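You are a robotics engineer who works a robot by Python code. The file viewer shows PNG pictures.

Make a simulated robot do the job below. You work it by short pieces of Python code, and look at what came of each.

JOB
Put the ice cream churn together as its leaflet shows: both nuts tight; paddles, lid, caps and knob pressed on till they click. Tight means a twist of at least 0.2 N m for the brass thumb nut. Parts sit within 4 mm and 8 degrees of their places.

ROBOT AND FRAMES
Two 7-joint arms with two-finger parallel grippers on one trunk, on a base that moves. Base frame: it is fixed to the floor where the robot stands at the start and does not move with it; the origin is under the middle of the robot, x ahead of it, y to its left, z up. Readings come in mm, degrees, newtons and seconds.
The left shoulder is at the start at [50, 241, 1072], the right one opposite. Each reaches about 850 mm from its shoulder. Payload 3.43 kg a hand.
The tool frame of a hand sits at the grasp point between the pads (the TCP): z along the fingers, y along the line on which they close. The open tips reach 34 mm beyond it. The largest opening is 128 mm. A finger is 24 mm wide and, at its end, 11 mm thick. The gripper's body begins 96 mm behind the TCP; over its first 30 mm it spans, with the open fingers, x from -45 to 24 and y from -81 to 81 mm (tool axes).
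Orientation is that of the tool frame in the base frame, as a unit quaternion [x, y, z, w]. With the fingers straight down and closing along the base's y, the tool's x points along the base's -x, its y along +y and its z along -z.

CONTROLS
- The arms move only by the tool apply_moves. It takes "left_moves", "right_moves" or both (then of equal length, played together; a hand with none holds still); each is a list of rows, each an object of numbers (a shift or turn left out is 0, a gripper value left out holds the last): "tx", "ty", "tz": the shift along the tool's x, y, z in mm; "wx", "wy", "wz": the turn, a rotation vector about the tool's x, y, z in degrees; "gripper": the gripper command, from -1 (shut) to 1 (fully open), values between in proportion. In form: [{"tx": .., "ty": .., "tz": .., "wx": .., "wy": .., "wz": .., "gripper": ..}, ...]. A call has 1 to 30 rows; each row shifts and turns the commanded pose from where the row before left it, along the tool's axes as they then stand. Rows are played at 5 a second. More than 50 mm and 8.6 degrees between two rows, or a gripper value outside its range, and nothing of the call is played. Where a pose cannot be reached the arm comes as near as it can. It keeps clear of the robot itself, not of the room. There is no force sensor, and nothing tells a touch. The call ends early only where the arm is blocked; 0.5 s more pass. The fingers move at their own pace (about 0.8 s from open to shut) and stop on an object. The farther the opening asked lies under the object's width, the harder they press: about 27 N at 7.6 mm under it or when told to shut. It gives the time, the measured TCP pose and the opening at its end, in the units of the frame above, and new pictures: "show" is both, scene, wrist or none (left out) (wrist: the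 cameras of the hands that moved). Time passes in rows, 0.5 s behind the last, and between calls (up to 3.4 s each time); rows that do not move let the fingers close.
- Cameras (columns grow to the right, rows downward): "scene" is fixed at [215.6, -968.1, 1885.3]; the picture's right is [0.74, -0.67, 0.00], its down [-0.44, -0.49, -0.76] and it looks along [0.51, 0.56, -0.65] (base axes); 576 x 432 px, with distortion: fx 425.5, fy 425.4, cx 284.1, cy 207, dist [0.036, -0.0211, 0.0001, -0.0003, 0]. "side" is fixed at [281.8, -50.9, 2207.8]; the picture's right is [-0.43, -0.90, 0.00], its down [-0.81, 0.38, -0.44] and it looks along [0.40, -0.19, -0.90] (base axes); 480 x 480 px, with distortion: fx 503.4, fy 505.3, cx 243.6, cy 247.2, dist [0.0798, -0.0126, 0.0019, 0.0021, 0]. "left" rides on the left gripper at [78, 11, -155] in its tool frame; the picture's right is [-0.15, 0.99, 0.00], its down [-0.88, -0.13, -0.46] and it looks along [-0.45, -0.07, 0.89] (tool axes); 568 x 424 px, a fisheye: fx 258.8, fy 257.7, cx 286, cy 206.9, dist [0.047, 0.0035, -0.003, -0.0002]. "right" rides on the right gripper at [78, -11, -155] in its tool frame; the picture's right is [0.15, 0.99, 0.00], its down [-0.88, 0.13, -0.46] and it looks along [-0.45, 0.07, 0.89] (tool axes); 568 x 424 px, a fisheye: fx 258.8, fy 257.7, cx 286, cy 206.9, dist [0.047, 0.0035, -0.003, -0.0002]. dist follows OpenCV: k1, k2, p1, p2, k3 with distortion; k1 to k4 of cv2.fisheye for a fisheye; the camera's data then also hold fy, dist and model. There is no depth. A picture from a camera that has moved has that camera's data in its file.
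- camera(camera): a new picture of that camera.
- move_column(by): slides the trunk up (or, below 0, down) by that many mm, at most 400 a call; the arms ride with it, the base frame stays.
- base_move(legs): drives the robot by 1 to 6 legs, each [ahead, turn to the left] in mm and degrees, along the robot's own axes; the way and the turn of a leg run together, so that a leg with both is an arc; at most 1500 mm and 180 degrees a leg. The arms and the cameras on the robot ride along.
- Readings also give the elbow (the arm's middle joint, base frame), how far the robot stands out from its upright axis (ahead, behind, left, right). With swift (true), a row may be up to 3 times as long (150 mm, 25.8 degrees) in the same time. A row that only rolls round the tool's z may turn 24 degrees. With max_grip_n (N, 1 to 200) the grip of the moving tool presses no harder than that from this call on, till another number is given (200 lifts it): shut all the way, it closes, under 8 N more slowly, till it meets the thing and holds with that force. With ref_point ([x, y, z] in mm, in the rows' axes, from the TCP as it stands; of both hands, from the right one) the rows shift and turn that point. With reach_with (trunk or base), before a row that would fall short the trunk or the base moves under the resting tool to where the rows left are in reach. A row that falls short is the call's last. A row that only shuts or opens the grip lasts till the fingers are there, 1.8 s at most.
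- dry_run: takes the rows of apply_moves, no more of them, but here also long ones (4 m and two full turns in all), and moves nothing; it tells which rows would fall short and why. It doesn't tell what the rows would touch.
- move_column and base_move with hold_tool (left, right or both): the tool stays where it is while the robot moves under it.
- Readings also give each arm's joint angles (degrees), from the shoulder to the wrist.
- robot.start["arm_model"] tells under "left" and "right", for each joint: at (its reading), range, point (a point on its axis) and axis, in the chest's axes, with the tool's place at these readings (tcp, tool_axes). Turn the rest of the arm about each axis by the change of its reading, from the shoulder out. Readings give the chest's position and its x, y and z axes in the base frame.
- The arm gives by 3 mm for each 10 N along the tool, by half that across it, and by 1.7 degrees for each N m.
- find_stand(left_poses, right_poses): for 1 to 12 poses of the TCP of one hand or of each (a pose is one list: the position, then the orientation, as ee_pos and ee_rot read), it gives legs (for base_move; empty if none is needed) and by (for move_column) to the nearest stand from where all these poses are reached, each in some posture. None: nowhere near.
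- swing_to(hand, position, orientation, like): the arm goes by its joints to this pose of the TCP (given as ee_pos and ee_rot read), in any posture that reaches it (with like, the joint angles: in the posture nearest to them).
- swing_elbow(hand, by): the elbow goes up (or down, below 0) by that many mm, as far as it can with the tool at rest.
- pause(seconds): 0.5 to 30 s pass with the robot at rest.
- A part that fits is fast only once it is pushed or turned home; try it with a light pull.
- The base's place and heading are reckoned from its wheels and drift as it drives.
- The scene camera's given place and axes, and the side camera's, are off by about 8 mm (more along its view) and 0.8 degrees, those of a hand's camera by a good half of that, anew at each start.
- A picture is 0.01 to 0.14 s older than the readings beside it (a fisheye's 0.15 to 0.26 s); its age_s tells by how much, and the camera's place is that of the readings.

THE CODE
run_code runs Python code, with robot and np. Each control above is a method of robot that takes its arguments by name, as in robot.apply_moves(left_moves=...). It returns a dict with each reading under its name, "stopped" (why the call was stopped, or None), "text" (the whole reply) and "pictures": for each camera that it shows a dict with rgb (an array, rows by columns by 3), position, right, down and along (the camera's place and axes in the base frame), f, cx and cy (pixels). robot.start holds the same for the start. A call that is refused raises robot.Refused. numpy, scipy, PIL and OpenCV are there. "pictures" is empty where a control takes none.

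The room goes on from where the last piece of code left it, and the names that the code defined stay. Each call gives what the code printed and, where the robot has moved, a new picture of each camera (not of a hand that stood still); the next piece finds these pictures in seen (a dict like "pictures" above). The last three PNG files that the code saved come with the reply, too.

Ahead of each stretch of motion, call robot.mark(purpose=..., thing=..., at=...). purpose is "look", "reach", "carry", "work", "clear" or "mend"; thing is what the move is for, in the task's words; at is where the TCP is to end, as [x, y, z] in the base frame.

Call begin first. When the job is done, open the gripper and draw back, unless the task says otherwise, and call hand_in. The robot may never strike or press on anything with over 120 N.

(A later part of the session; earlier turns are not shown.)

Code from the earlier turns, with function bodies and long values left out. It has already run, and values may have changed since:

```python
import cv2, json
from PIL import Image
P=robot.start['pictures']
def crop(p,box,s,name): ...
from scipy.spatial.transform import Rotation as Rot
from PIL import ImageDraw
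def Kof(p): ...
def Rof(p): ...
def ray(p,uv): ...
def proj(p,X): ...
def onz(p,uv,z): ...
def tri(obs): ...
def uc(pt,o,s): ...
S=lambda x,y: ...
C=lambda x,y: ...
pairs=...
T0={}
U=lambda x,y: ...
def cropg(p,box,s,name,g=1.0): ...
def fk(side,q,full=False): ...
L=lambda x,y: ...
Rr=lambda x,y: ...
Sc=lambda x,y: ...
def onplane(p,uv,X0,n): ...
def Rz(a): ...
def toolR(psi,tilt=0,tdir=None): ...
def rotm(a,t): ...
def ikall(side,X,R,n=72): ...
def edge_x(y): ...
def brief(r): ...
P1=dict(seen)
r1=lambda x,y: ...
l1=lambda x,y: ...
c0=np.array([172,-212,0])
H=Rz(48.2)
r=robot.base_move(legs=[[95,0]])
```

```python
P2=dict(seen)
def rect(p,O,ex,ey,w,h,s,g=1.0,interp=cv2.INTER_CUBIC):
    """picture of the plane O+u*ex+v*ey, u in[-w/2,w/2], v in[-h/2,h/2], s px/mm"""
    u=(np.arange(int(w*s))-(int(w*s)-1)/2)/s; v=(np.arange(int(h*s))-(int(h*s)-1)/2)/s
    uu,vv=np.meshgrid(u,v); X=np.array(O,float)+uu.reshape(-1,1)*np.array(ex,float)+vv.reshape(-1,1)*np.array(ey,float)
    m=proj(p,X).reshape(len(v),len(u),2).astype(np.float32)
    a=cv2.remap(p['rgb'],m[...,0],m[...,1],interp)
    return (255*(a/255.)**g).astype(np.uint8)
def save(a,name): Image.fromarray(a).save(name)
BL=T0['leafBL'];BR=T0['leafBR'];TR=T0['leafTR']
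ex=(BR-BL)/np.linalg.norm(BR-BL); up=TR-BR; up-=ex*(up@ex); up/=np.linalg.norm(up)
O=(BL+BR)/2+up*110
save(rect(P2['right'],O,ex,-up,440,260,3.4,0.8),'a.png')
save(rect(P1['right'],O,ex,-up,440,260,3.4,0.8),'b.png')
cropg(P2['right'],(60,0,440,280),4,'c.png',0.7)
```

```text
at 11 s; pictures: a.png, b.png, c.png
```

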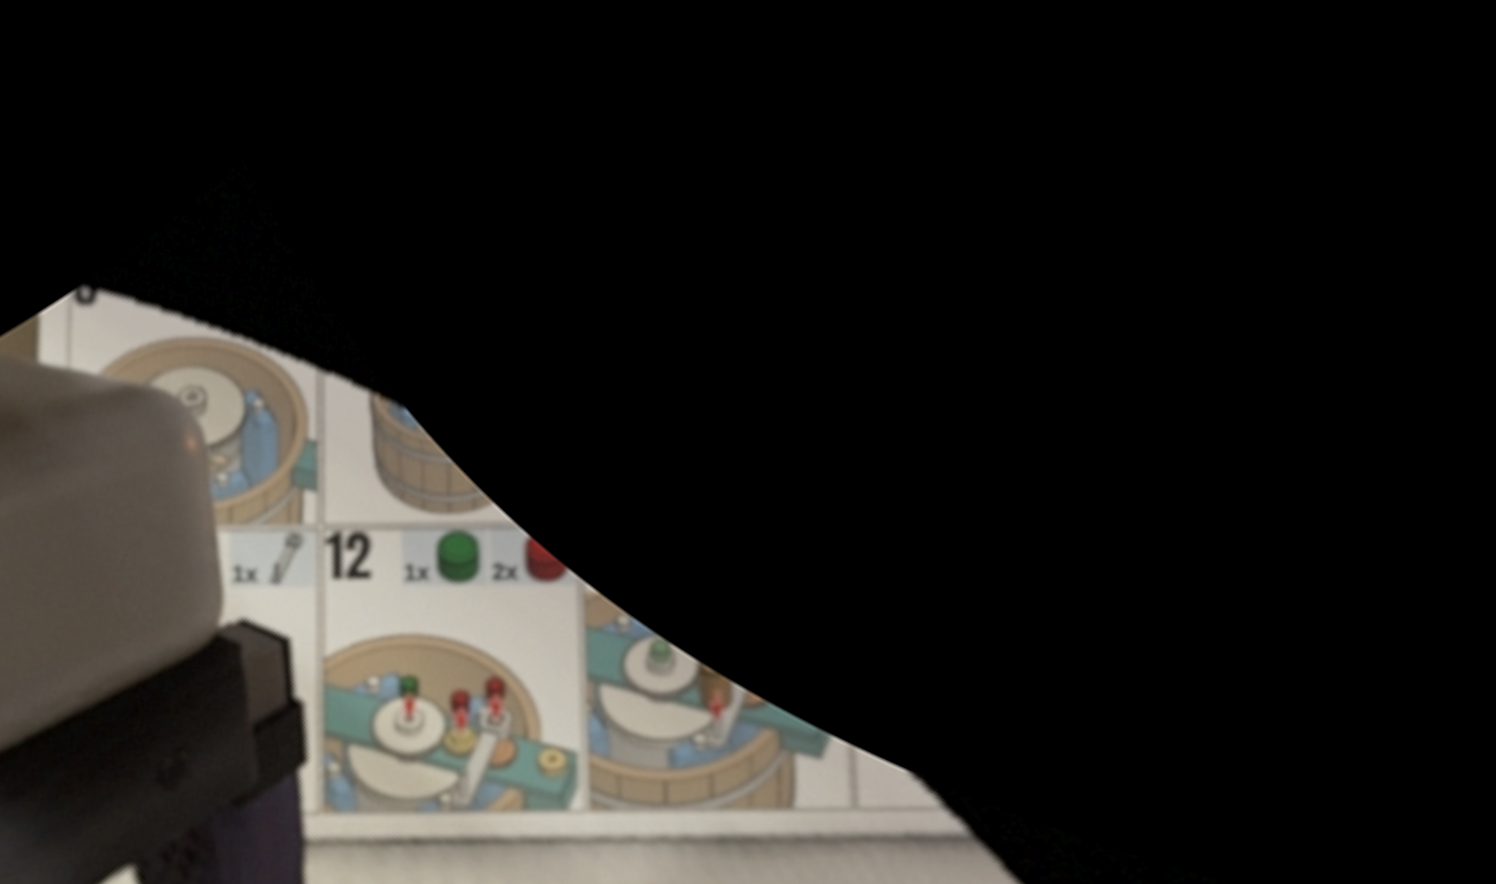

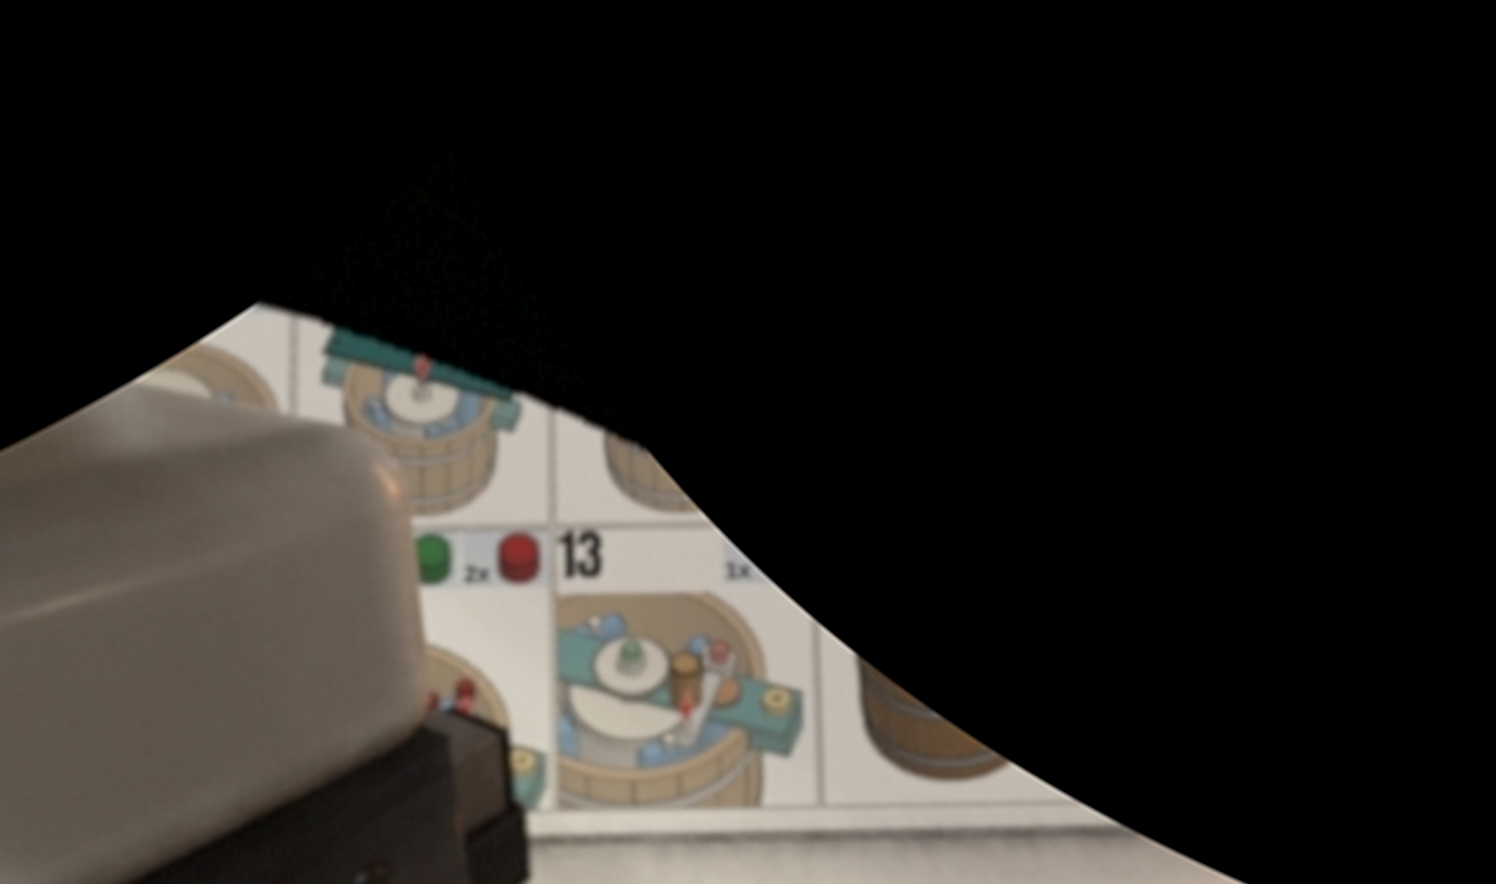

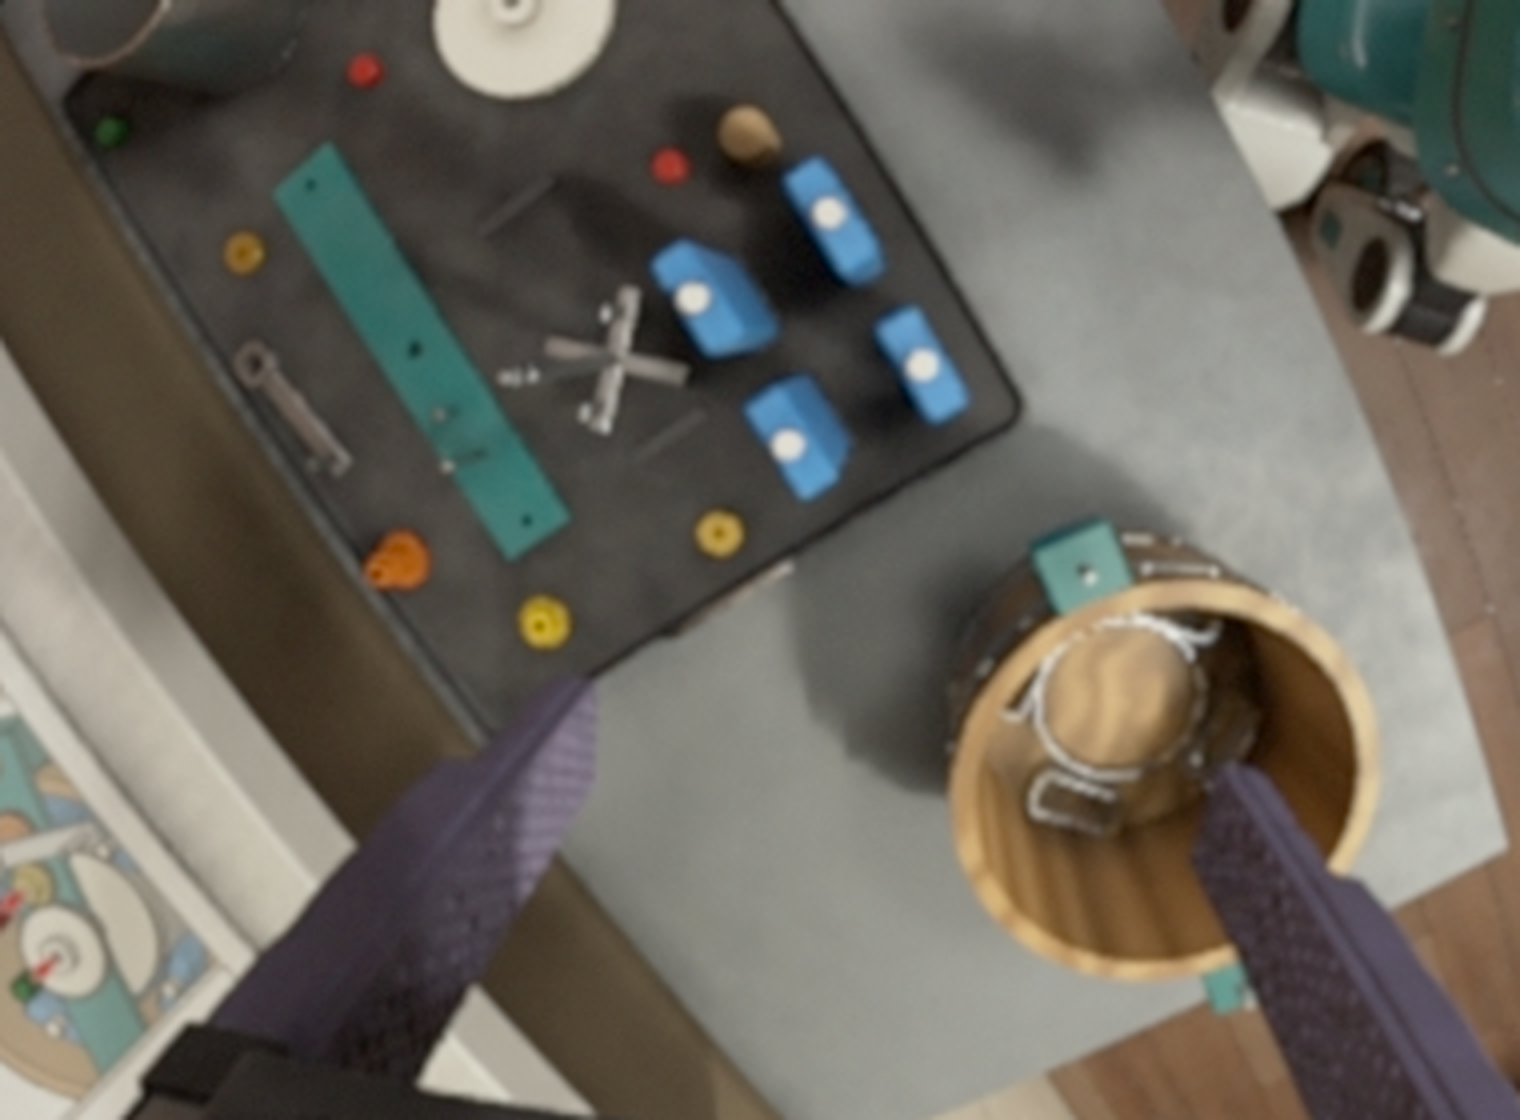

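```python
np.set_printoptions(precision=2,suppress=True,linewidth=160)
def rel(p,pos,q):
    R=Rot.from_quat(q).as_matrix(); return R.T@(p['position']-np.array(pos)), Rot.from_matrix(R.T@Rof(p)).as_rotvec(degrees=True)
print(rel(P['right'],[346.9,-371.5,1232.0],[-0.001,1,0,0]))
print(rel(P1['right'],[680.6,-200.5,1333.0],[-0.409,0.913,-0.001,-0.001]))
print(rel(P2['right'],[741.6,-131.2,1333.1],[-0.409,0.913,0,0]))
print(rel(P['left'],[305.8,5.8,1190.1],[-0.001,1,-0.001,0.001]))
print(rel(P1['left'],[372.9,20.3,1289.0],[-0.408,0.913,-0.001,0.001]))
print(rel(P2['left'],[433.1,88.3,1288.8],[-0.409,0.912,0,0.001]))
ims=[]
for i in range(3):
    r=robot.camera(camera='right'); p=r['pictures']['right']; ims.append(p['rgb'].astype(float))
    print(r.keys() if i==0 else '',r.get('t'),r.get('right_ee_pos'),p['position'],p['along']*100)
print(np.std(ims[0]-ims[1]),np.std(ims[0]-P2['right']['rgb']))
print(r['text'])
```

```text
(array([  77.62,  -11.44, -156.3 ]), array([-22.36, -19.25,  79.98]))
(array([  77.71,  -10.55, -154.68]), array([-22.48, -19.42,  80.  ]))
(array([  78.4 ,  -11.11, -154.7 ]), array([-22.42, -19.26,  80.04]))
(array([  77.67,   10.85, -153.68]), array([-20.12, -23.22,  96.45]))
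(array([  79.36,   11.34, -155.21]), array([-19.97, -23.27,  96.37]))
(array([  77.91,   10.98, -155.95]), array([-19.95, -23.23,  96.37]))
dict_keys(['stopped', 'text', 'taken', 'pictures']) None None [ 697.7 -197.1 1487.8] [ 25.02  38.17 -88.97]
 None None [ 697.7 -197.1 1487.8] [ 25.02  38.17 -88.97]
 None None [ 697.7 -197.1 1487.8] [ 25.02  38.17 -88.97]
1.592777002156971 3.7525969971474686
taken
at 11 s; pictures: none, as the robot has not moved
```

```python
def snap(cam,n=3):
    ps=[robot.camera(camera=cam)['pictures'][cam] for _ in range(n)]
    p=dict(ps[-1]); p['rgb']=np.clip(np.mean([q['rgb'].astype(float) for q in ps],0)+.5,0,255).astype(np.uint8); p['cam']=cam
    return p
a=P2['right']['rgb'].astype(np.float32).mean(2); b=ims[0].astype(np.float32).mean(2)
print(a.mean(),b.mean(),cv2.phaseCorrelate(a[0:160,100:380].copy(),b[0:160,100:380].copy()))
print(P2['right']['position'],P2['right']['along']*100)
R2=snap('right'); L2=snap('left'); SC=snap('scene',6); SD=snap('side',6)
cropg(L2,(0,30,290,290),5,'a.png',0.7)
cropg(R2,(280,115,420,260),9,'b.png',0.7)
cropg(SD,(45,280,200,410),8,'c.png',0.7)
```

```text
73.333115 79.53808 ((0.006072606786091228, 0.005255161400938846), 0.9865825282202827)
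[ 697.7 -197.1 1487.8] [ 25.02  38.17 -88.97]
at 11 s; pictures: a.png, b.png, c.png
```

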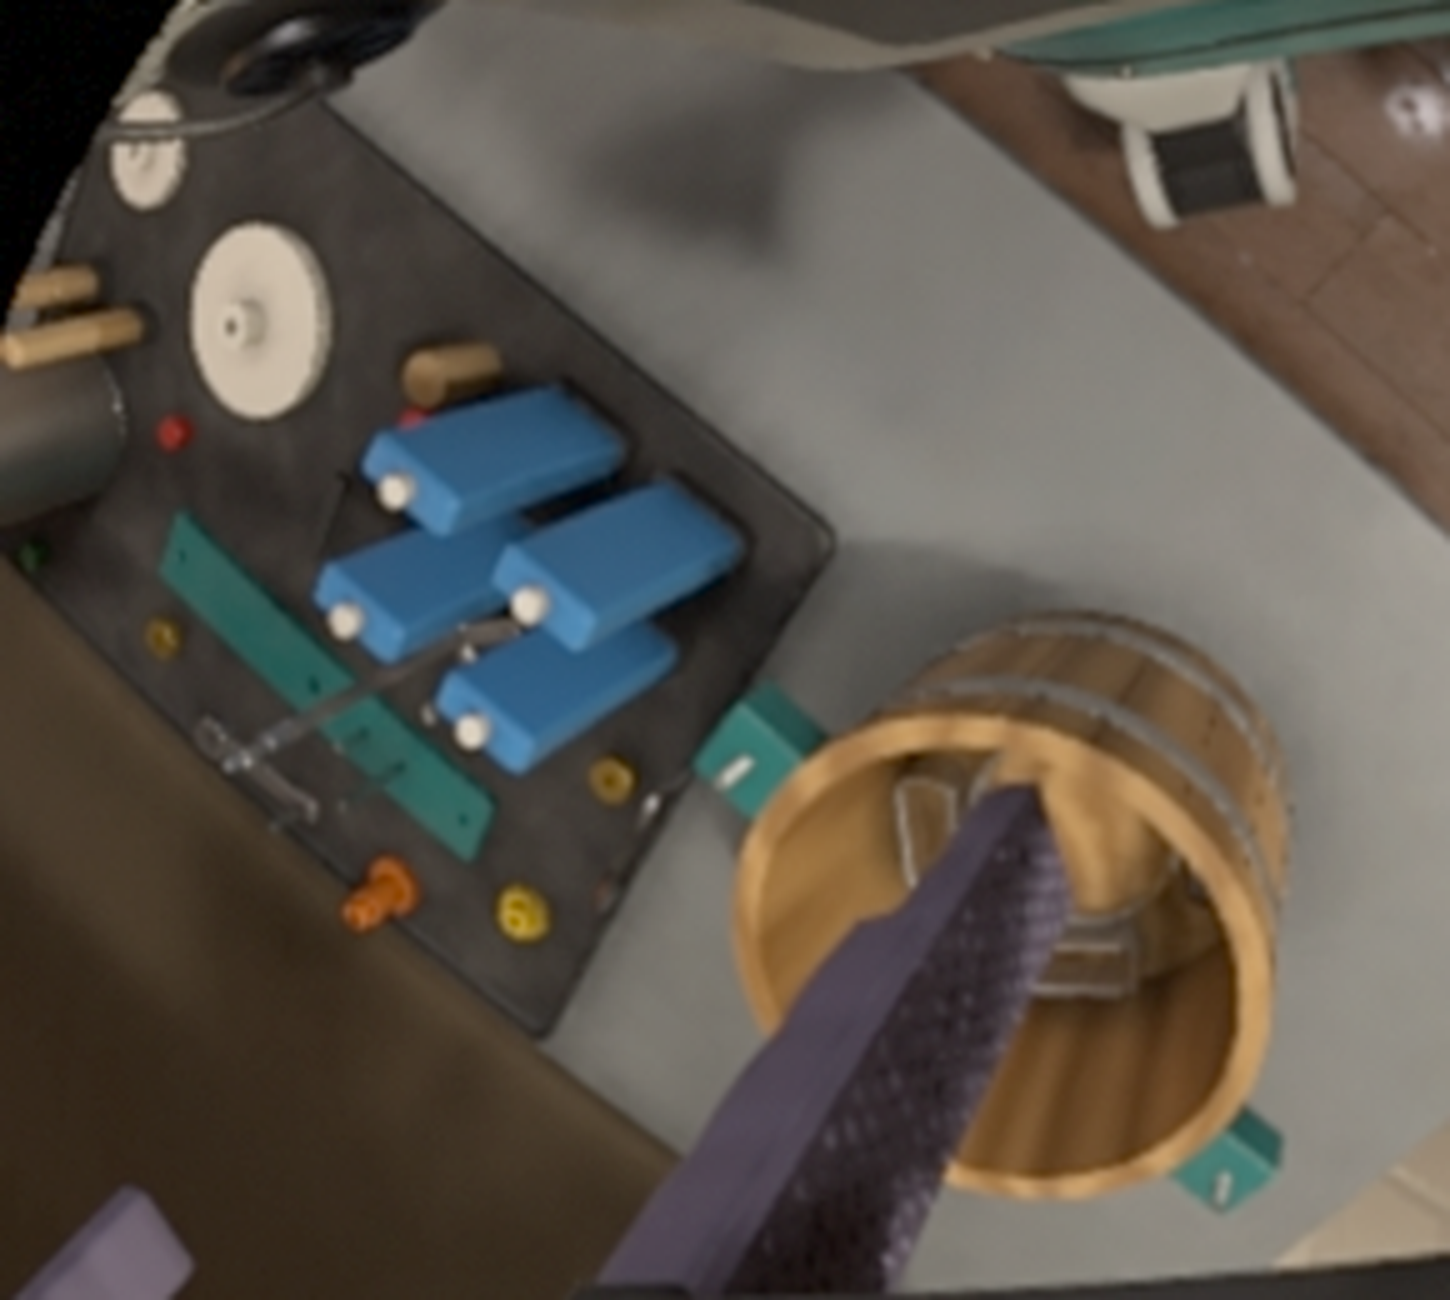

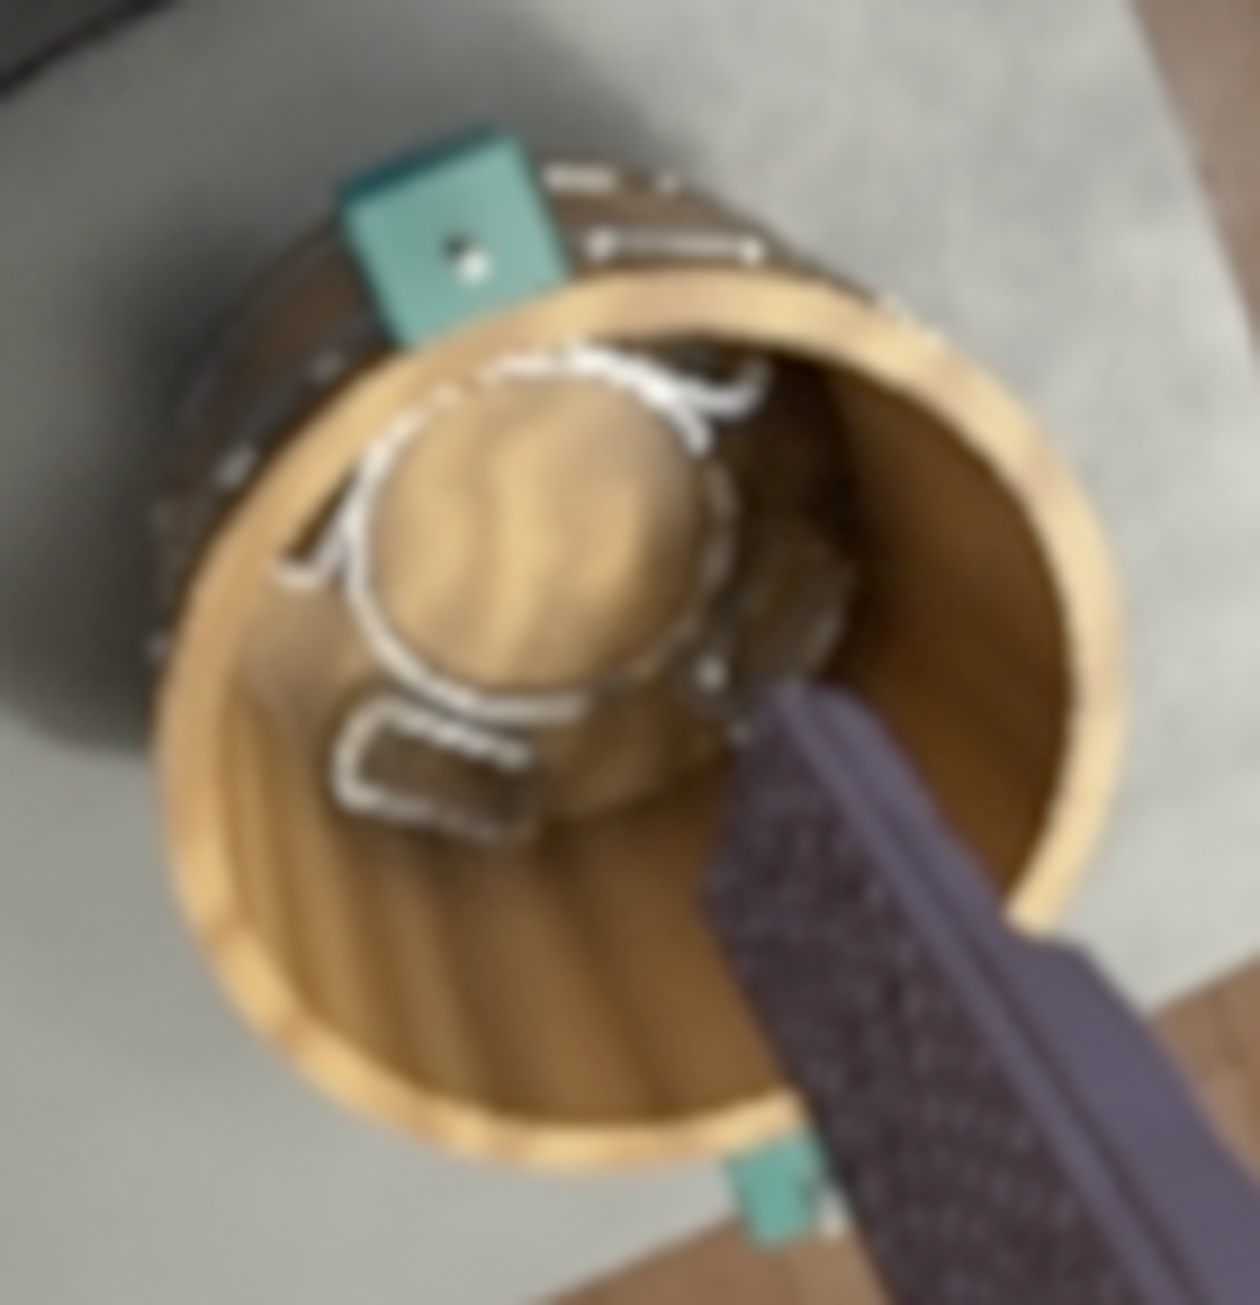

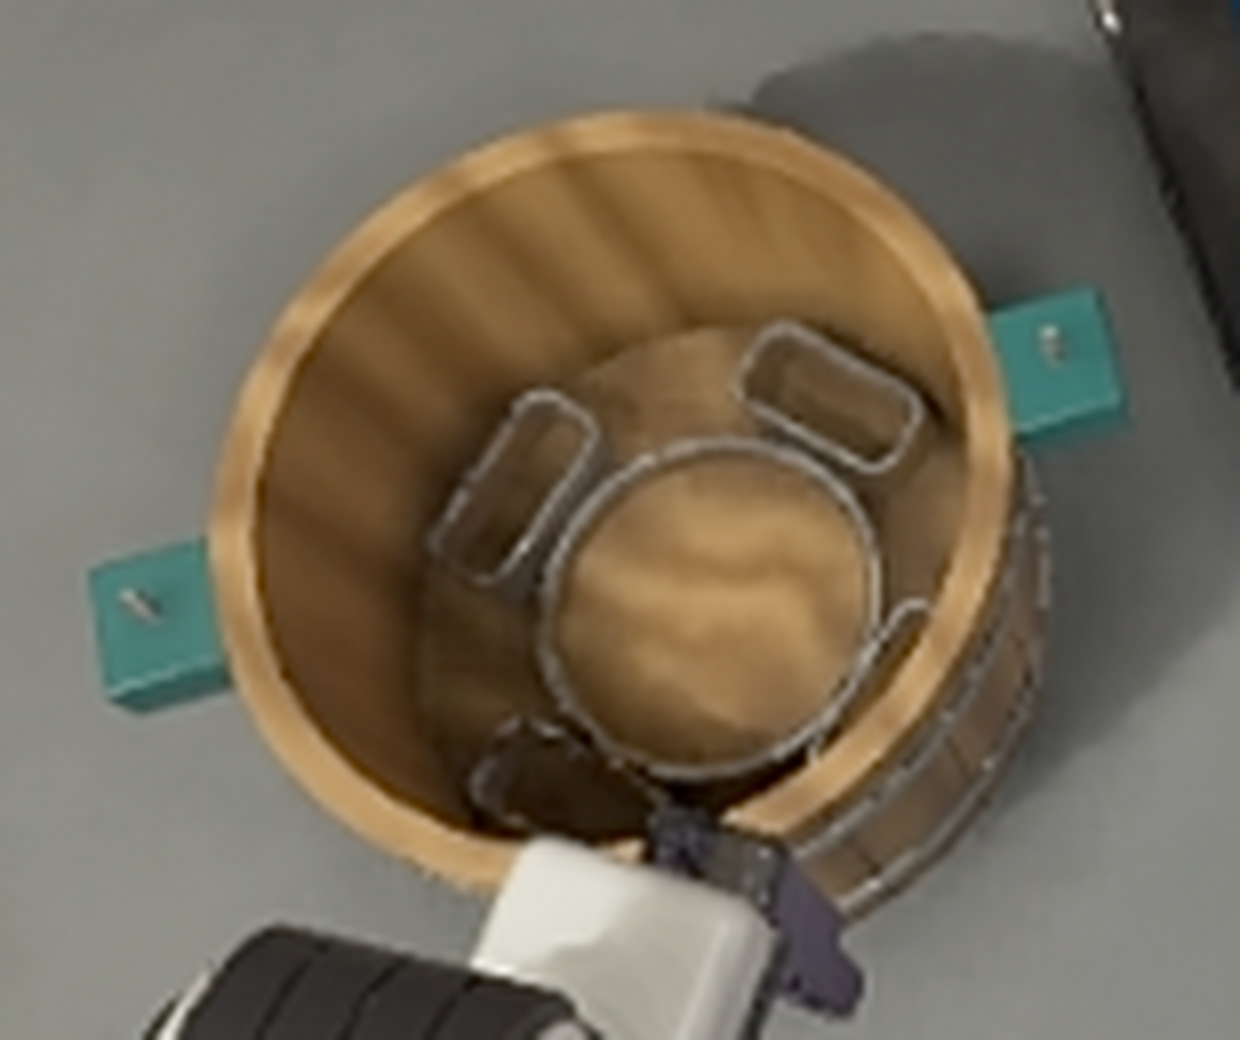

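```python
from scipy import ndimage as ndi
RV=lambda v:Rot.from_rotvec(np.radians(v)).as_matrix()
NOM={'right':(np.array([78,-11,-155.]),RV([-22.42,-19.31,80.01])),'left':(np.array([78,11,-155.]),RV([-20.01,-23.24,96.40]))}
VW={}; PAR={'he_right':np.zeros(6),'he_left':np.zeros(6),'c_scene':np.zeros(6),'c_side':np.zeros(6),'st0':np.zeros(3),'st1':np.zeros(3)}
PRI={'he_right':np.array([3,3,3,.4,.4,.4]),'he_left':np.array([3,3,3,.4,.4,.4]),'c_scene':np.array([10,10,10,1,1,1.]),'c_side':np.array([10,10,10,1,1,1.]),'st0':np.array([8,8,1.]),'st1':np.array([4,4,.4])}
def addview(name,cam,p,pos=None,q=None,stand=None):
    v={'cam':cam,'p':p,'stand':stand}
    if cam in NOM:
        Ra=Rof(p)@NOM[cam][1].T; Rq=Rot.from_quat(q).as_matrix()
        v['R']=Rot.from_matrix([Ra,Rq]).mean(weights=[.6,.4]).as_matrix(); v['X']=np.array(pos,float)
        PAR['n_'+name]=np.zeros(6); PRI['n_'+name]=np.array([.4,.4,.4,.07,.07,.07])
    VW[name]=v; return v
def vpars(name):
    v=VW[name]
    if v['cam'] in NOM: return ['he_'+v['cam'],'n_'+name]+([v['stand']] if v['stand'] else [])
    return ['c_'+v['cam']]
def toolpose(name,G=None):
    G=G or PAR; v=VW[name]; n=G['n_'+name]; R=RV(n[3:])@v['R']; X=v['X']+n[:3]
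    if v['stand']:
        s=G[v['stand']]; Q=Rz(s[2]); c=np.array([200,-170,0.]); R=Q@R; X=Q@(X-c)+c+[s[0],s[1],0]
    return X,R
def camof(name,G=None):
    G=G or PAR; v=VW[name]; p=dict(v['p'])
    if v['cam'] in NOM:
        X,R=toolpose(name,G); h=G['he_'+v['cam']]; t,Rn=NOM[v['cam']]
        pos=X+R@(t+h[:3]); Rc=R@RV(h[3:])@Rn
    else:
        h=G['c_'+v['cam']]; pos=v['p']['position']+h[:3]; Rc=RV(h[3:])@Rof(v['p'])
    p['position']=pos; p['right'],p['down'],p['along']=Rc.T; return p
addview('scene','scene',P['scene']); addview('side','side',P['side'])
addview('r0','right',P['right'],[346.9,-371.5,1232.0],[-0.001,1,0,0],'st0'); addview('l0','left',P['left'],[305.8,5.8,1190.1],[-0.001,1,-0.001,0.001],'st0')
addview('r1','right',P1['right'],[680.6,-200.5,1333.0],[-0.409,0.913,-0.001,-0.001],'st1'); addview('l1','left',P1['left'],[372.9,20.3,1289.0],[-0.408,0.913,-0.001,0.001],'st1')
addview('r2','right',R2,[741.6,-131.2,1333.1],[-0.409,0.913,0,0]); addview('l2','left',L2,[433.1,88.3,1288.8],[-0.409,0.912,0,0.001])
OBS={}  # (view,feature)->(uv array, sigma)
def residual(key,G):
    vn,fn=key; uv,sg=OBS[key]; p=camof(vn,G); f=G[fn]
    if len(f)==3: return (proj(p,f)-uv)/sg
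    # horizontal circle x,y,z,r
    X=onz(p,uv,f[2]); d=X[:,:2]-f[:2]; a=np.arctan2(d[:,1],d[:,0])
    pt=lambda a:proj(p,np.c_[f[0]+f[3]*np.cos(a),f[1]+f[3]*np.sin(a),np.full(len(a),f[2])])
    q=pt(a); t=pt(a+1e-3)-q; t/=np.linalg.norm(t,axis=1)[:,None]
    return ((uv-q)[:,0]*t[:,1]-(uv-q)[:,1]*t[:,0])/sg
EXTRA=[]  # (fn(G), [par names])
def solve(iters=6,fixed=(),keys=None,verbose=True):
    keys=list(OBS) if keys is None else keys
    facs=[((lambda G,k=k:residual(k,G)),vpars(k[0])+[k[1]]) for k in keys]+EXTRA
    names=[n for n in dict.fromkeys(n for _,ps in facs for n in ps) if n not in fixed]
    idx={};o=0
    for n in names: idx[n]=np.arange(o,o+len(PAR[n])); o+=len(PAR[n])
    for it in range(iters):
        A=np.eye(o)*1e-6; b=np.zeros(o)
        for n in names:
            if n in PRI: A[idx[n],idx[n]]+=1/PRI[n]**2; b[idx[n]]-=PAR[n]/PRI[n]**2
        for f,ps in facs:
            ps=[n for n in ps if n in idx]
            if not ps: continue
            r0=f(PAR); J=[]
            for n in ps:
                for j in range(len(PAR[n])):
                    G=dict(PAR); G[n]=PAR[n].copy(); G[n][j]+=1e-3; J.append((f(G)-r0)/1e-3)
            J=np.array(J).T; w=1/np.sqrt(1+(r0/2)**2) if it>0 else np.ones(len(r0)); ii=np.concatenate([idx[n] for n in ps])
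            A[np.ix_(ii,ii)]+=J.T@(J*w[:,None]); b[ii]-=J.T@(r0*w)
        d=np.linalg.solve(A,b)
        for n in names: PAR[n]=PAR[n]+d[idx[n]]
        if np.abs(d).max()<.01: break
    Cv=np.sqrt(np.diag(np.linalg.inv(A))); global SIG; SIG={n:Cv[idx[n]] for n in names}
    if verbose:
        for n in names:
            if n[:2] in('he','c_','st') and len(PAR[n])in(3,6) and n in PRI: print(n,PAR[n],'+-',SIG[n])
        bad=[(k,np.round(np.sqrt(np.mean((residual(k,PAR)*OBS[k][1])**2)),2)) for k in keys]
        print('rms px',np.sqrt(np.mean([b[1]**2 for b in bad])),'worst',[(k,float(v)) for k,v in sorted(bad,key=lambda x:-x[1])[:8]])
SCO={'white':lambda a:a[...,0],'red':lambda a:a[...,0]-a[...,1],'green':lambda a:a[...,1]-a[...,0],'yel':lambda a:a[...,0]-a[...,2],'dark':lambda a:-a[...,1]}
def blob(p,uv,rad,kind,fr=.45):
    s=6; uv=np.array(uv,float); Rr_=rad*1.7+2; n=int(Rr_*s); g=np.arange(-n,n+1)/s
    for _ in range(2):
        xx,yy=np.meshgrid(uv[0]+g,uv[1]+g); a=cv2.remap(p['rgb'].astype(np.float32),xx.astype(np.float32),yy.astype(np.float32),cv2.INTER_CUBIC)
        sc=SCO[kind](a); rr=np.hypot(xx-uv[0],yy-uv[1]); bg=np.median(sc[(rr>Rr_-1.5)&(rr<Rr_)]); fg=np.percentile(sc[rr<rad*1.1],80)
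        m=(sc>bg+fr*(fg-bg))&(rr<Rr_); lab,k=ndi.label(m)
        if k==0: return uv
        j=np.argmax(np.bincount(lab[(rr<rad*1.2)].ravel(),minlength=k+1)[1:])+1; m=ndi.binary_fill_holes(lab==j)
        uv=np.array([xx[m].mean(),yy[m].mean()])
    return uv
KIND={'iceNL':('white',8),'iceNR':('white',8),'iceFL':('white',8),'iceFR':('white',8),'red1':('red',10),'red2':('red',10),'green':('green',10),'nutL':('yel',13),'nutR':('yel',13),'yellow':('yel',16),'bh_L':('dark',3),'bh_mid':('dark',4),'bh_R':('dark',3),'lid':('dark',4),'gear':('dark',4)}
r2=lambda x,y:uc((x,y),(60,0),4); l2=lambda x,y:uc((x,y),(0,30),5)
G0={'side':{k:pairs[k][0] for k in KIND},'scene':{k:pairs[k][1] for k in KIND if k not in('green','nutL')},
'r1':dict(iceNL=r1(971,480),iceNR=r1(891,357),iceFL=r1(864,544),iceFR=r1(785,427),red1=r1(506,194),red2=r1(763,280),green=r1(297,240),nutL=r1(814,578),nutR=r1(415,346),bh_L=r1(657,566),bh_mid=r1(560,428),bh_R=r1(467,291),lid=r1(626,140)),
'l1':dict(iceNL=l1(441,691),iceNR=l1(341,608),iceFL=l1(402,768),iceFR=l1(308,692),red1=l1(163,527),green=l1(62,604),nutL=l1(488,776),nutR=l1(161,665),yellow=l1(426,860),bh_L=l1(383,798),bh_mid=l1(272,704),lid=l1(204,460)),
'r2':dict(iceNL=r2(922,365),iceNR=r2(828,213),iceFL=r2(788,445),iceFR=r2(692,297),red1=r2(364,70),red2=r2(669,165),green=r2(110,131),nutL=r2(719,533),nutR=r2(243,253),yellow=r2(545,621),bh_L=r2(526,520),bh_mid=r2(415,348),bh_R=r2(311,185)),
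'l2':dict(iceNL=l2(528,604),iceNR=l2(394,490),iceFL=l2(470,730),iceFR=l2(344,621),red1=l2(174,433),green=l2(32,555),nutL=l2(610,779),nutR=l2(162,637),yellow=l2(521,912),bh_L=l2(462,820),bh_mid=l2(314,684),bh_R=l2(181,556),lid=l2(231,326)),
'r0':dict(red2=U(659,677))}
for k in KIND: PAR[k]=T0[k].copy()
for vn,d in G0.items():
    p=camof(vn)
    for k,uv in d.items():
        rad=KIND[k][1]*p['f']/np.linalg.norm(PAR[k]-p['position'])
        OBS[(vn,k)]=(blob(p,uv,max(rad,1.2),KIND[k][0]),0.3)
for k,ob in {'tabc':{'r0':U(1260,548),'l0':(444,185),'r1':r1(1459,800),'l1':l1(1281,817),'r2':r2(1507,849),'l2':(353,201)},
  'studL':{'side':pairs['studL'][0],'scene':pairs['studL'][1],'l2':l2(1221,1200),'r1':r1(1237,954)},'studR':{'side':pairs['studR'][0],'scene':pairs['studR'][1],'l2':l2(722,778),'r1':r1(1105,650),'r2':uc((470,262),(280,115),9)},
  'leafBL':{'side':pairs['leafBL'][0],'scene':pairs['leafBL'][1]},'leafBR':{'side':pairs['leafBR'][0],'scene':pairs['leafBR'][1]}}.items():
    PAR[k]=T0.get(k,np.array([480,366,826.])).copy()
    for vn,uv in ob.items(): OBS[(vn,k)]=(np.array(uv,float),0.7)
solve()
for k in list(KIND)+['tabc','studL','studR','leafBL','leafBR']: print(k,PAR[k],SIG[k])
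```

```text
c_side [-3.39  3.04 -4.4  -0.16  0.34  0.41] +- [4.62 4.42 5.29 0.23 0.25 0.24]
c_scene [ 7.83  1.47 -3.75 -0.4  -0.01  0.14] +- [5.28 6.82 6.   0.3  0.25 0.26]
he_right [ 2.7  -2.02 -0.82 -0.02  0.01  0.09] +- [2.27 2.47 2.33 0.24 0.22 0.23]
st1 [-1.42 -0.55 -0.7 ] +- [0.85 1.12 0.09]
he_left [-2.07  1.58  0.1  -0.12 -0.17 -0.17] +- [2.22 2.39 2.34 0.22 0.22 0.24]
st0 [-3.86 -1.18  0.74] +- [3.84 3.93 0.29]
rms px 0.22873388887349402 worst [(('scene', 'iceFR'), 0.98), (('r0', 'tabc'), 0.95), (('l2', 'tabc'), 0.79), (('r1', 'tabc'), 0.59), (('side', 'studL'), 0.56), (('l2', 'studL'), 0.56), (('l1', 'tabc'), 0.55), (('l2', 'studR'), 0.4)]
iceNL [ 697.9  -183.31  979.77] [3.26 2.88 4.04]
iceNR [ 693.87 -268.05  979.7 ] [3.3  3.05 4.  ]
iceFL [ 772.89 -187.02  979.34] [3.5  2.98 4.12]
iceFR [ 769.19 -271.99  979.57] [3.53 3.14 4.09]
red1 [ 869.03 -551.88  833.28] [4.7  4.55 5.21]
red2 [ 753.96 -368.38  833.03] [4.04 3.72 5.04]
green [1039.44 -670.28  834.09] [5.91 5.61 6.08]
nutL [ 864.04 -162.41  832.93] [4.35 3.42 5.29]
nutR [1009.79 -518.58  834.22] [5.33 4.65 5.47]
yellow [1000.24 -184.13  829.6 ] [5.1  3.71 5.59]
bh_L [ 964.96 -245.6   829.03] [4.88 3.74 5.44]
bh_mid [ 954.95 -382.6   829.67] [4.9  4.07 5.35]
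bh_R [ 944.98 -519.99  829.74] [5.01 4.55 5.36]
lid [ 768.16 -511.95  851.44] [4.2  4.22 4.92]
gear [ 726.33 -658.36  839.28] [4.49 4.87 5.36]
tabc [486.71 377.13 813.1 ] [3.87 5.7  7.73]
studL [ 726.16  213.43 1011.09] [3.82 3.65 5.11]
studR [ 685.82  -60.79 1013.75] [3.21 2.8  4.28]
leafBL [ 900.72  -97.38 1305.67] [4.08 3.13 3.93]
leafBR [ 876.5  -514.67 1307.77] [4.26 3.92 3.96]
at 11 s; pictures: none, as the robot has not moved
```

```python
def circ(c,a): return np.c_[c[0]+c[3]*np.cos(a),c[1]+c[3]*np.sin(a),np.full(len(a),c[2])]
def samp(p,uv):
    a=p['rgb'].astype(float); return np.stack([ndi.map_coordinates(a[...,k],[uv[...,1],uv[...,0]],order=3,mode='nearest') for k in range(3)],-1)
LUM=lambda a:a.mean(-1)
def edges_at(p,q,nrm,score,sign,w=3,thr=4,ridge=False):
    s=np.arange(-w-1,w+1.01,.125); uv=q[:,None]+nrm[:,None]*s[None,:,None]
    v=score(samp(p,uv))
    g=(ndi.gaussian_filter1d(v,4,axis=1,order=1)*8*sign if sign else np.abs(ndi.gaussian_filter1d(v,4,axis=1,order=1)*8)) if not ridge else -ndi.gaussian_filter1d(v,6,axis=1,order=2)*64*sign
    g=g[:,8:-8]; s=s[8:-8]; j=g.argmax(1); ok=(j>0)&(j<len(s)-1)&(g.max(1)>thr)
    H_,W_=p['rgb'].shape[:2]; ok&=(q[:,0]>3)&(q[:,0]<W_-4)&(q[:,1]>3)&(q[:,1]<H_-4)
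    return (q+nrm*s[j][:,None]),ok
def cedges(p,c,score,sign,w=3,thr=4,arc=(0,360),n=60,ridge=False):
    a=np.radians(np.linspace(arc[0],arc[1],n,endpoint=False)); q=proj(p,circ(c,a)); t=proj(p,circ(c,a+1e-3))-q
    nr=np.c_[t[:,1],-t[:,0]]; nr/=np.linalg.norm(nr,axis=1)[:,None]
    c2=np.array(c,float); c2[3]+=.1; nr*=np.sign(((proj(p,circ(c2,a))-q)*nr).sum(1))[:,None]
    e,ok=edges_at(p,q,nr,score,sign,w,thr,ridge); return e[ok]
def overlay(p,box,s,name,curves=(),pts=(),g=.7):
    a=(255*(p['rgb']/255.)**g).astype(np.uint8); box=[int(round(b)) for b in box]
    im=Image.fromarray(a).crop(box); im=im.resize((int(im.width*s),int(im.height*s)),Image.BICUBIC); d=ImageDraw.Draw(im)
    f=lambda uv:((np.array(uv,float).reshape(-1,2)-box[:2]+.5)*s-.5)
    for cv in curves:
        d.line([tuple(x) for x in f(proj(p,cv))],fill=(0,255,0),width=1)
    for e in pts:
        for x,y in f(e): d.ellipse([x-1.5,y-1.5,x+1.5,y+1.5],fill=(255,0,255))
    if name: im.save(name)
    return im
AA=np.linspace(0,2*np.pi,90)
def tile(ims,name,cols=2):
    ims=[Image.fromarray(i) if isinstance(i,np.ndarray) else i for i in ims]
    w=max(i.width for i in ims); h=max(i.height for i in ims); rows=(len(ims)+cols-1)//cols
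    T=Image.new('RGB',(w*cols,h*rows))
    for k,i in enumerate(ims): T.paste(i,((k%cols)*w,(k//cols)*h))
    T.save(name)
def around(p,X,rmm):
    u=proj(p,X); r=rmm*p['f']/np.linalg.norm(np.array(X)-p['position']); return (u[0]-r,u[1]-r,u[0]+r,u[1]+r),r
PAR['rimo']=np.array([706,76,993,119.]); PAR['rimi']=np.array([706,76,993,106.])
RB=lambda a:a[...,0]-a[...,2]
for w in (4,2):
  for vn in ['side','scene','r1','r2','l2']:
    p=camof(vn)
    OBS[(vn,'rimo')]=(cedges(p,PAR['rimo'],RB,-1,w=w,thr=8),.6)
    OBS[(vn,'rimi')]=(cedges(p,PAR['rimi'],LUM,1,w=w,thr=8),.6)
  solve(verbose=False)
print(PAR['rimo'],PAR['rimi'])
ims=[]
for vn in ['side','scene','r2','l2']:
    p=camof(vn); b,r=around(p,PAR['rimo'][:3],150); ims.append(overlay(p,b,330/r,None,[circ(PAR['rimo'],AA),circ(PAR['rimi'],AA)],[OBS[(vn,'rimo')][0],OBS[(vn,'rimi')][0]]))
tile(ims,'a.png')
def top(p,O,w,s,g=.7,h=None,grid=None):
    a=rect(p,O,[0,-1,0],[-1,0,0],w,h or w,s,g)   # up = +x, left = +y
    if grid:
        a=a.copy(); H_,W_=a.shape[:2]
        for i in range(-40,41):
            for j in range(-40,41):
                x=int(round((W_-1)/2+i*grid*s)); y=int(round((H_-1)/2+j*grid*s))
                if 0<=x<W_ and 0<=y<H_: cv2.circle(a,(x,y),2 if (i,j)==(0,0) else 1,(0,255,0) if (i,j)!=(0,0) else (255,0,0),-1)
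    return a
tile([top(camof(v),[706,76,850],240,3,grid=20) for v in ['side','r2','l2','r1']],'b.png')
```

```text
[705.62  77.21 993.62 120.34] [705.88  77.5  993.72 107.26]
at 11 s; pictures: a.png, b.png
```

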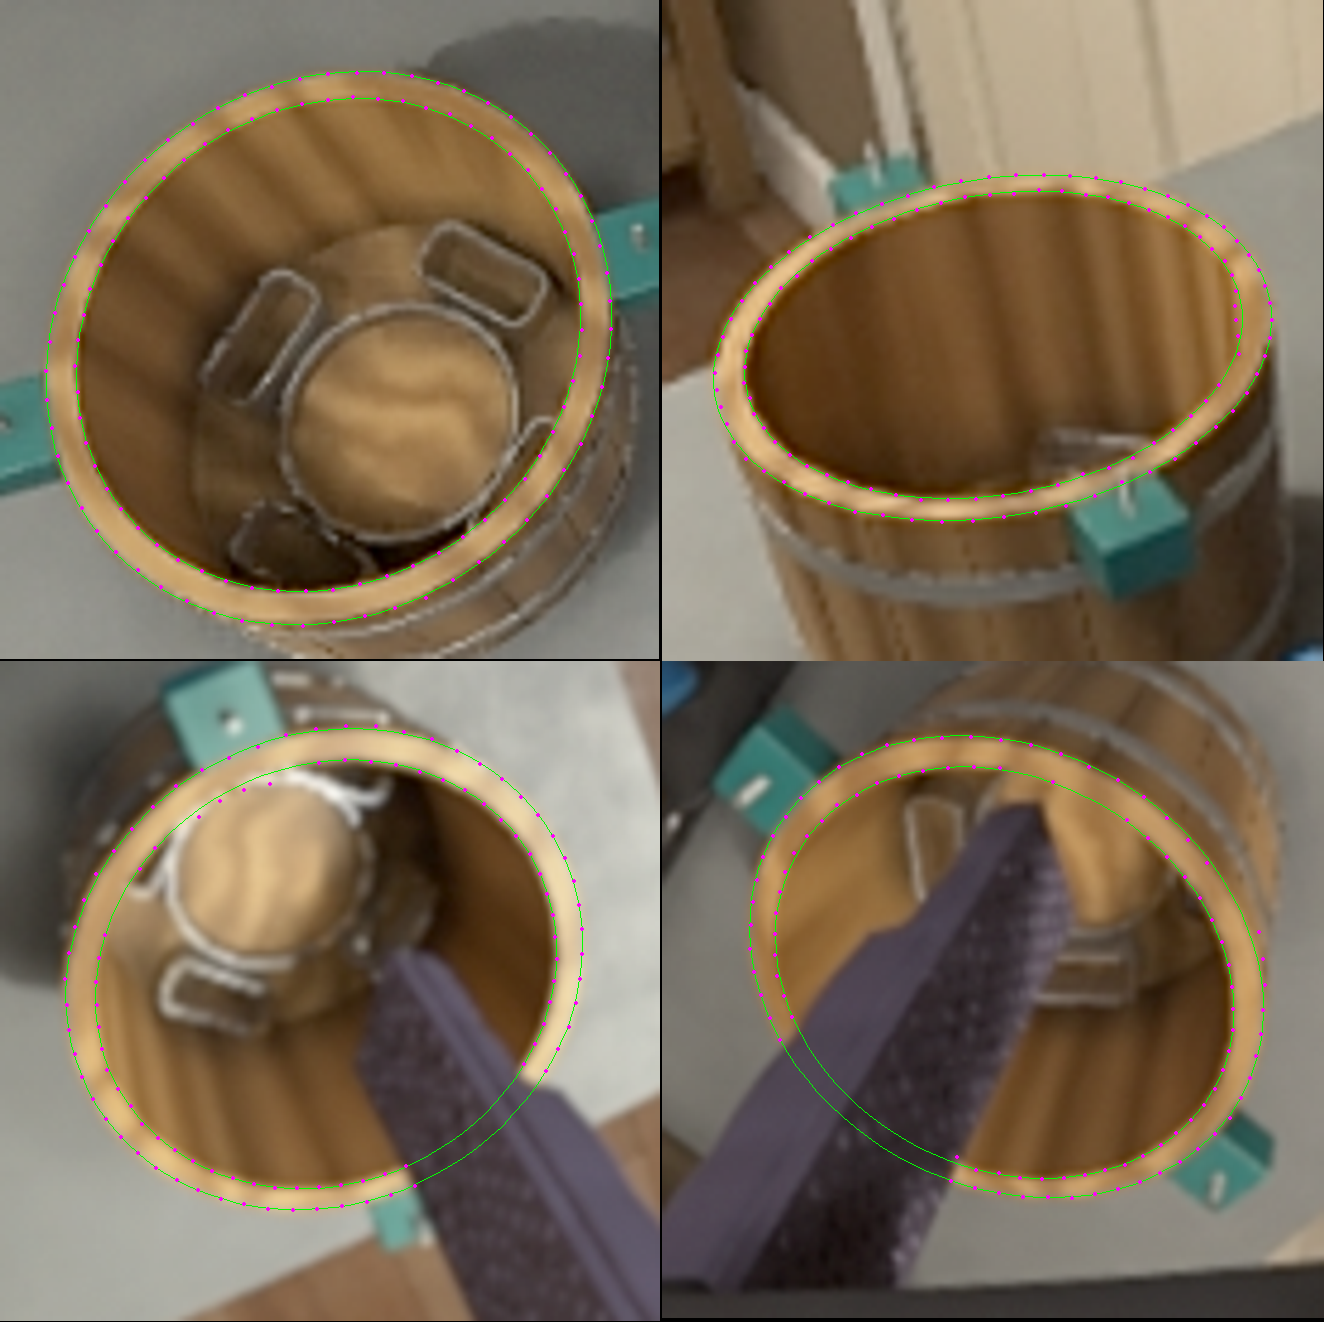

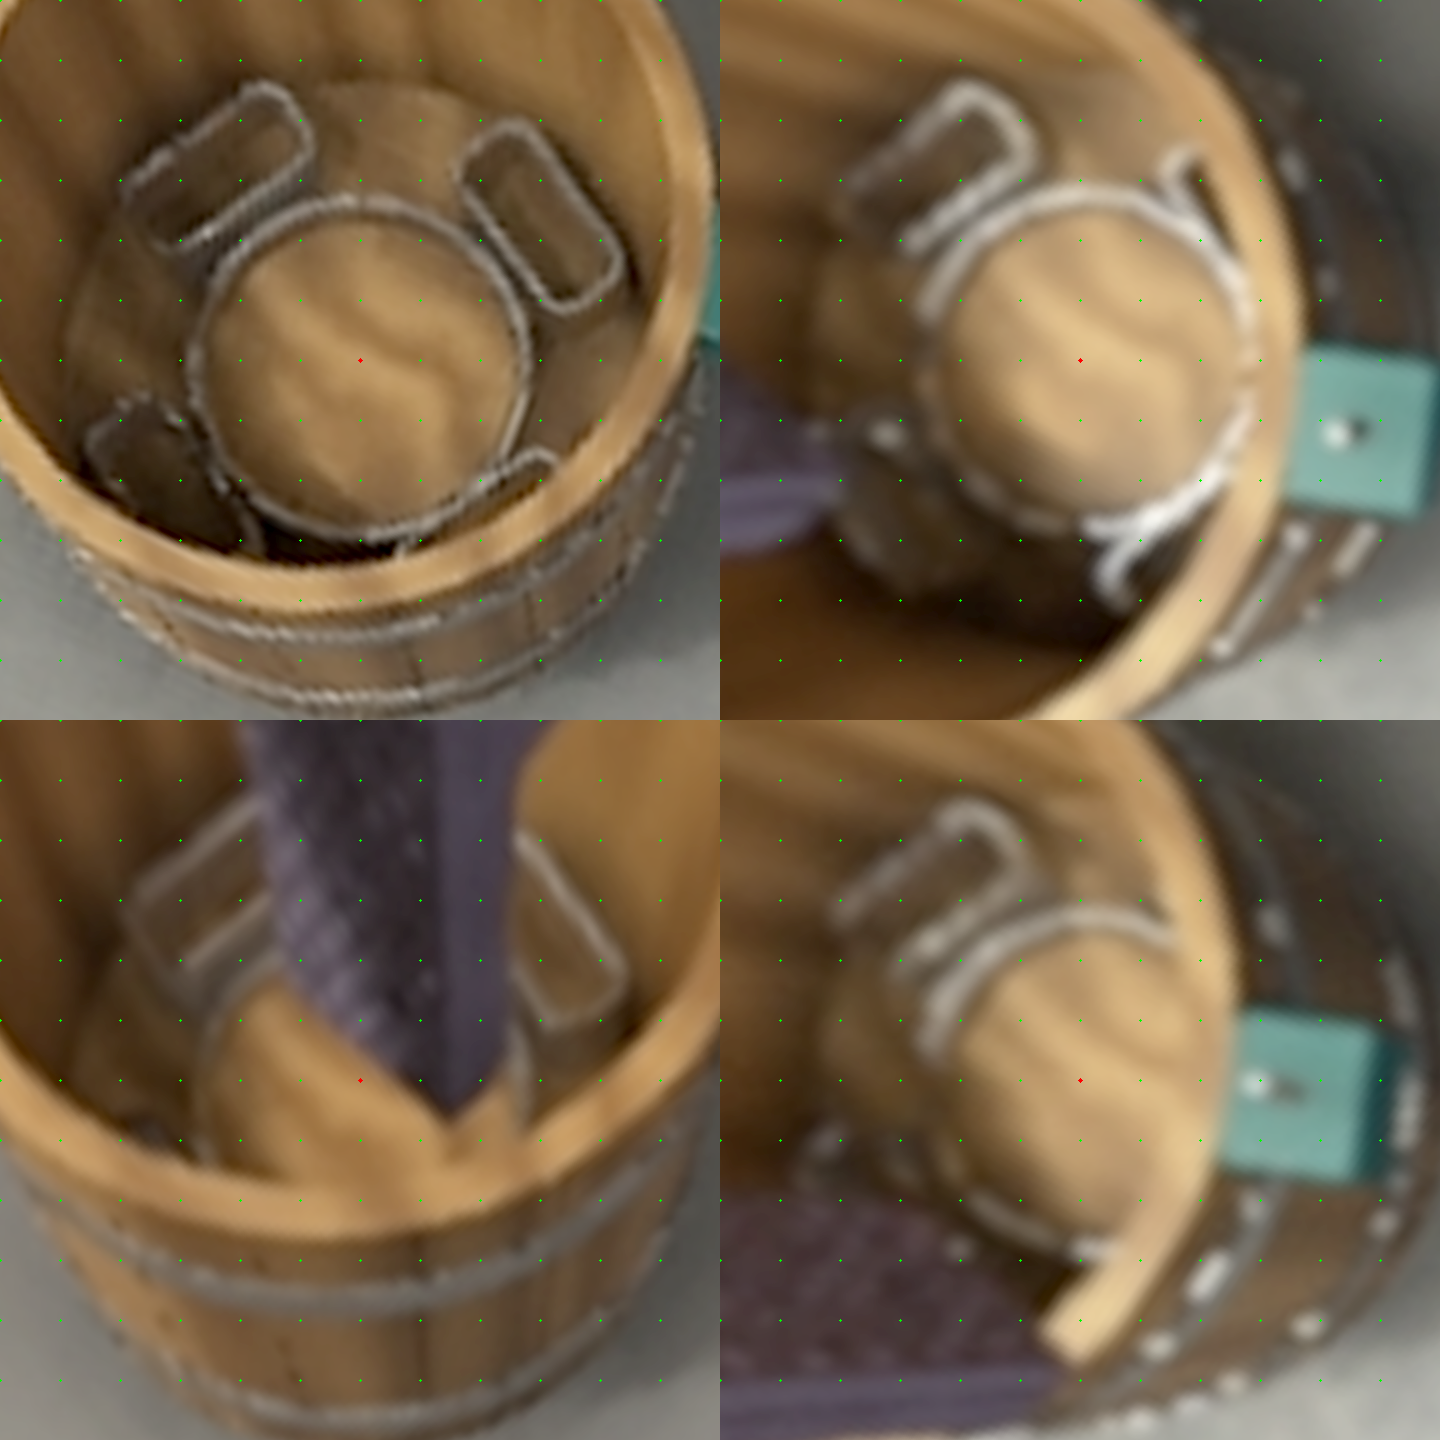

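```python
PAR['canrim']=np.array([921,-659,958,50.])
for w in (3,1.5):
  for vn in ['side','scene','r1']:
    p=camof(vn); OBS[(vn,'canrim')]=(cedges(p,PAR['canrim'],LUM,1,w=w,thr=3,n=40,ridge=True),.6)
  solve(verbose=False)
print(PAR['canrim'],SIG['canrim'])
ims=[]
for vn in ['side','scene','r1']:
    p=camof(vn); b,r=around(p,PAR['canrim'][:3]-[0,0,60],130); cb=PAR['canrim'].copy(); cb[2]=823
    ims.append(overlay(p,b,330/r,None,[circ(PAR['canrim'],AA),circ(cb,AA)],[OBS[(vn,'canrim')][0]],g=.55))
tile(ims,'a.png')
p=camof('side')
sh=[onz(p,U(*pt),1305) for pt in [(5,598),(600,410),(1198,205)]]; print(sh)
n=np.array([1,-0.062,0]); n/=np.linalg.norm(n)
print('under',[onplane(camof('r2'),r2(*pt),sh[1],n) for pt in [(0,345),(355,850),(0,440),(300,880)]])
print('under',[onplane(camof('r1'),r1(*pt),sh[1],n) for pt in [(28,275),(413,818),(0,335),(370,850)]])
print('wall',[onz(camof('r1'),r1(*pt),817) for pt in [(158,68),(655,772),(820,960)]])
print([onz(camof('side'),U(*pt),817) for pt in [(8,660),(400,530),(1100,295)]])
save(top(camof('r1'),[860,-430,826],680,2.2,h=540,grid=50),'b.png')
```

```text
[ 921.41 -655.89  959.75   51.09] [4.18 4.4  4.21 0.36]
[array([ 888.41,  190.48, 1305.  ]), array([ 855.44, -310.05, 1305.  ]), array([ 826.75, -900.1 , 1305.  ])]
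under [array([ 854.22, -329.66, 1290.46]), array([ 863.41, -181.57, 1290.52]), array([ 855.77, -304.8 , 1307.07]), array([ 863.12, -186.26, 1311.84])]
under [array([ 845.17, -475.78, 1289.02]), array([ 858.78, -256.14, 1288.18]), array([ 846.46, -454.85, 1310.3 ]), array([ 858.56, -259.71, 1309.95])]
wall [array([1067.2 , -934.99,  817.  ]), array([1112.1 ,  -97.63,  817.  ]), array([1131.51,  170.47,  817.  ])]
[array([1134.23,  336.66,  817.  ]), array([1106.78, -145.41,  817.  ]), array([ 1046.92, -1150.12,   817.  ])]
at 11 s; pictures: a.png, b.png
```

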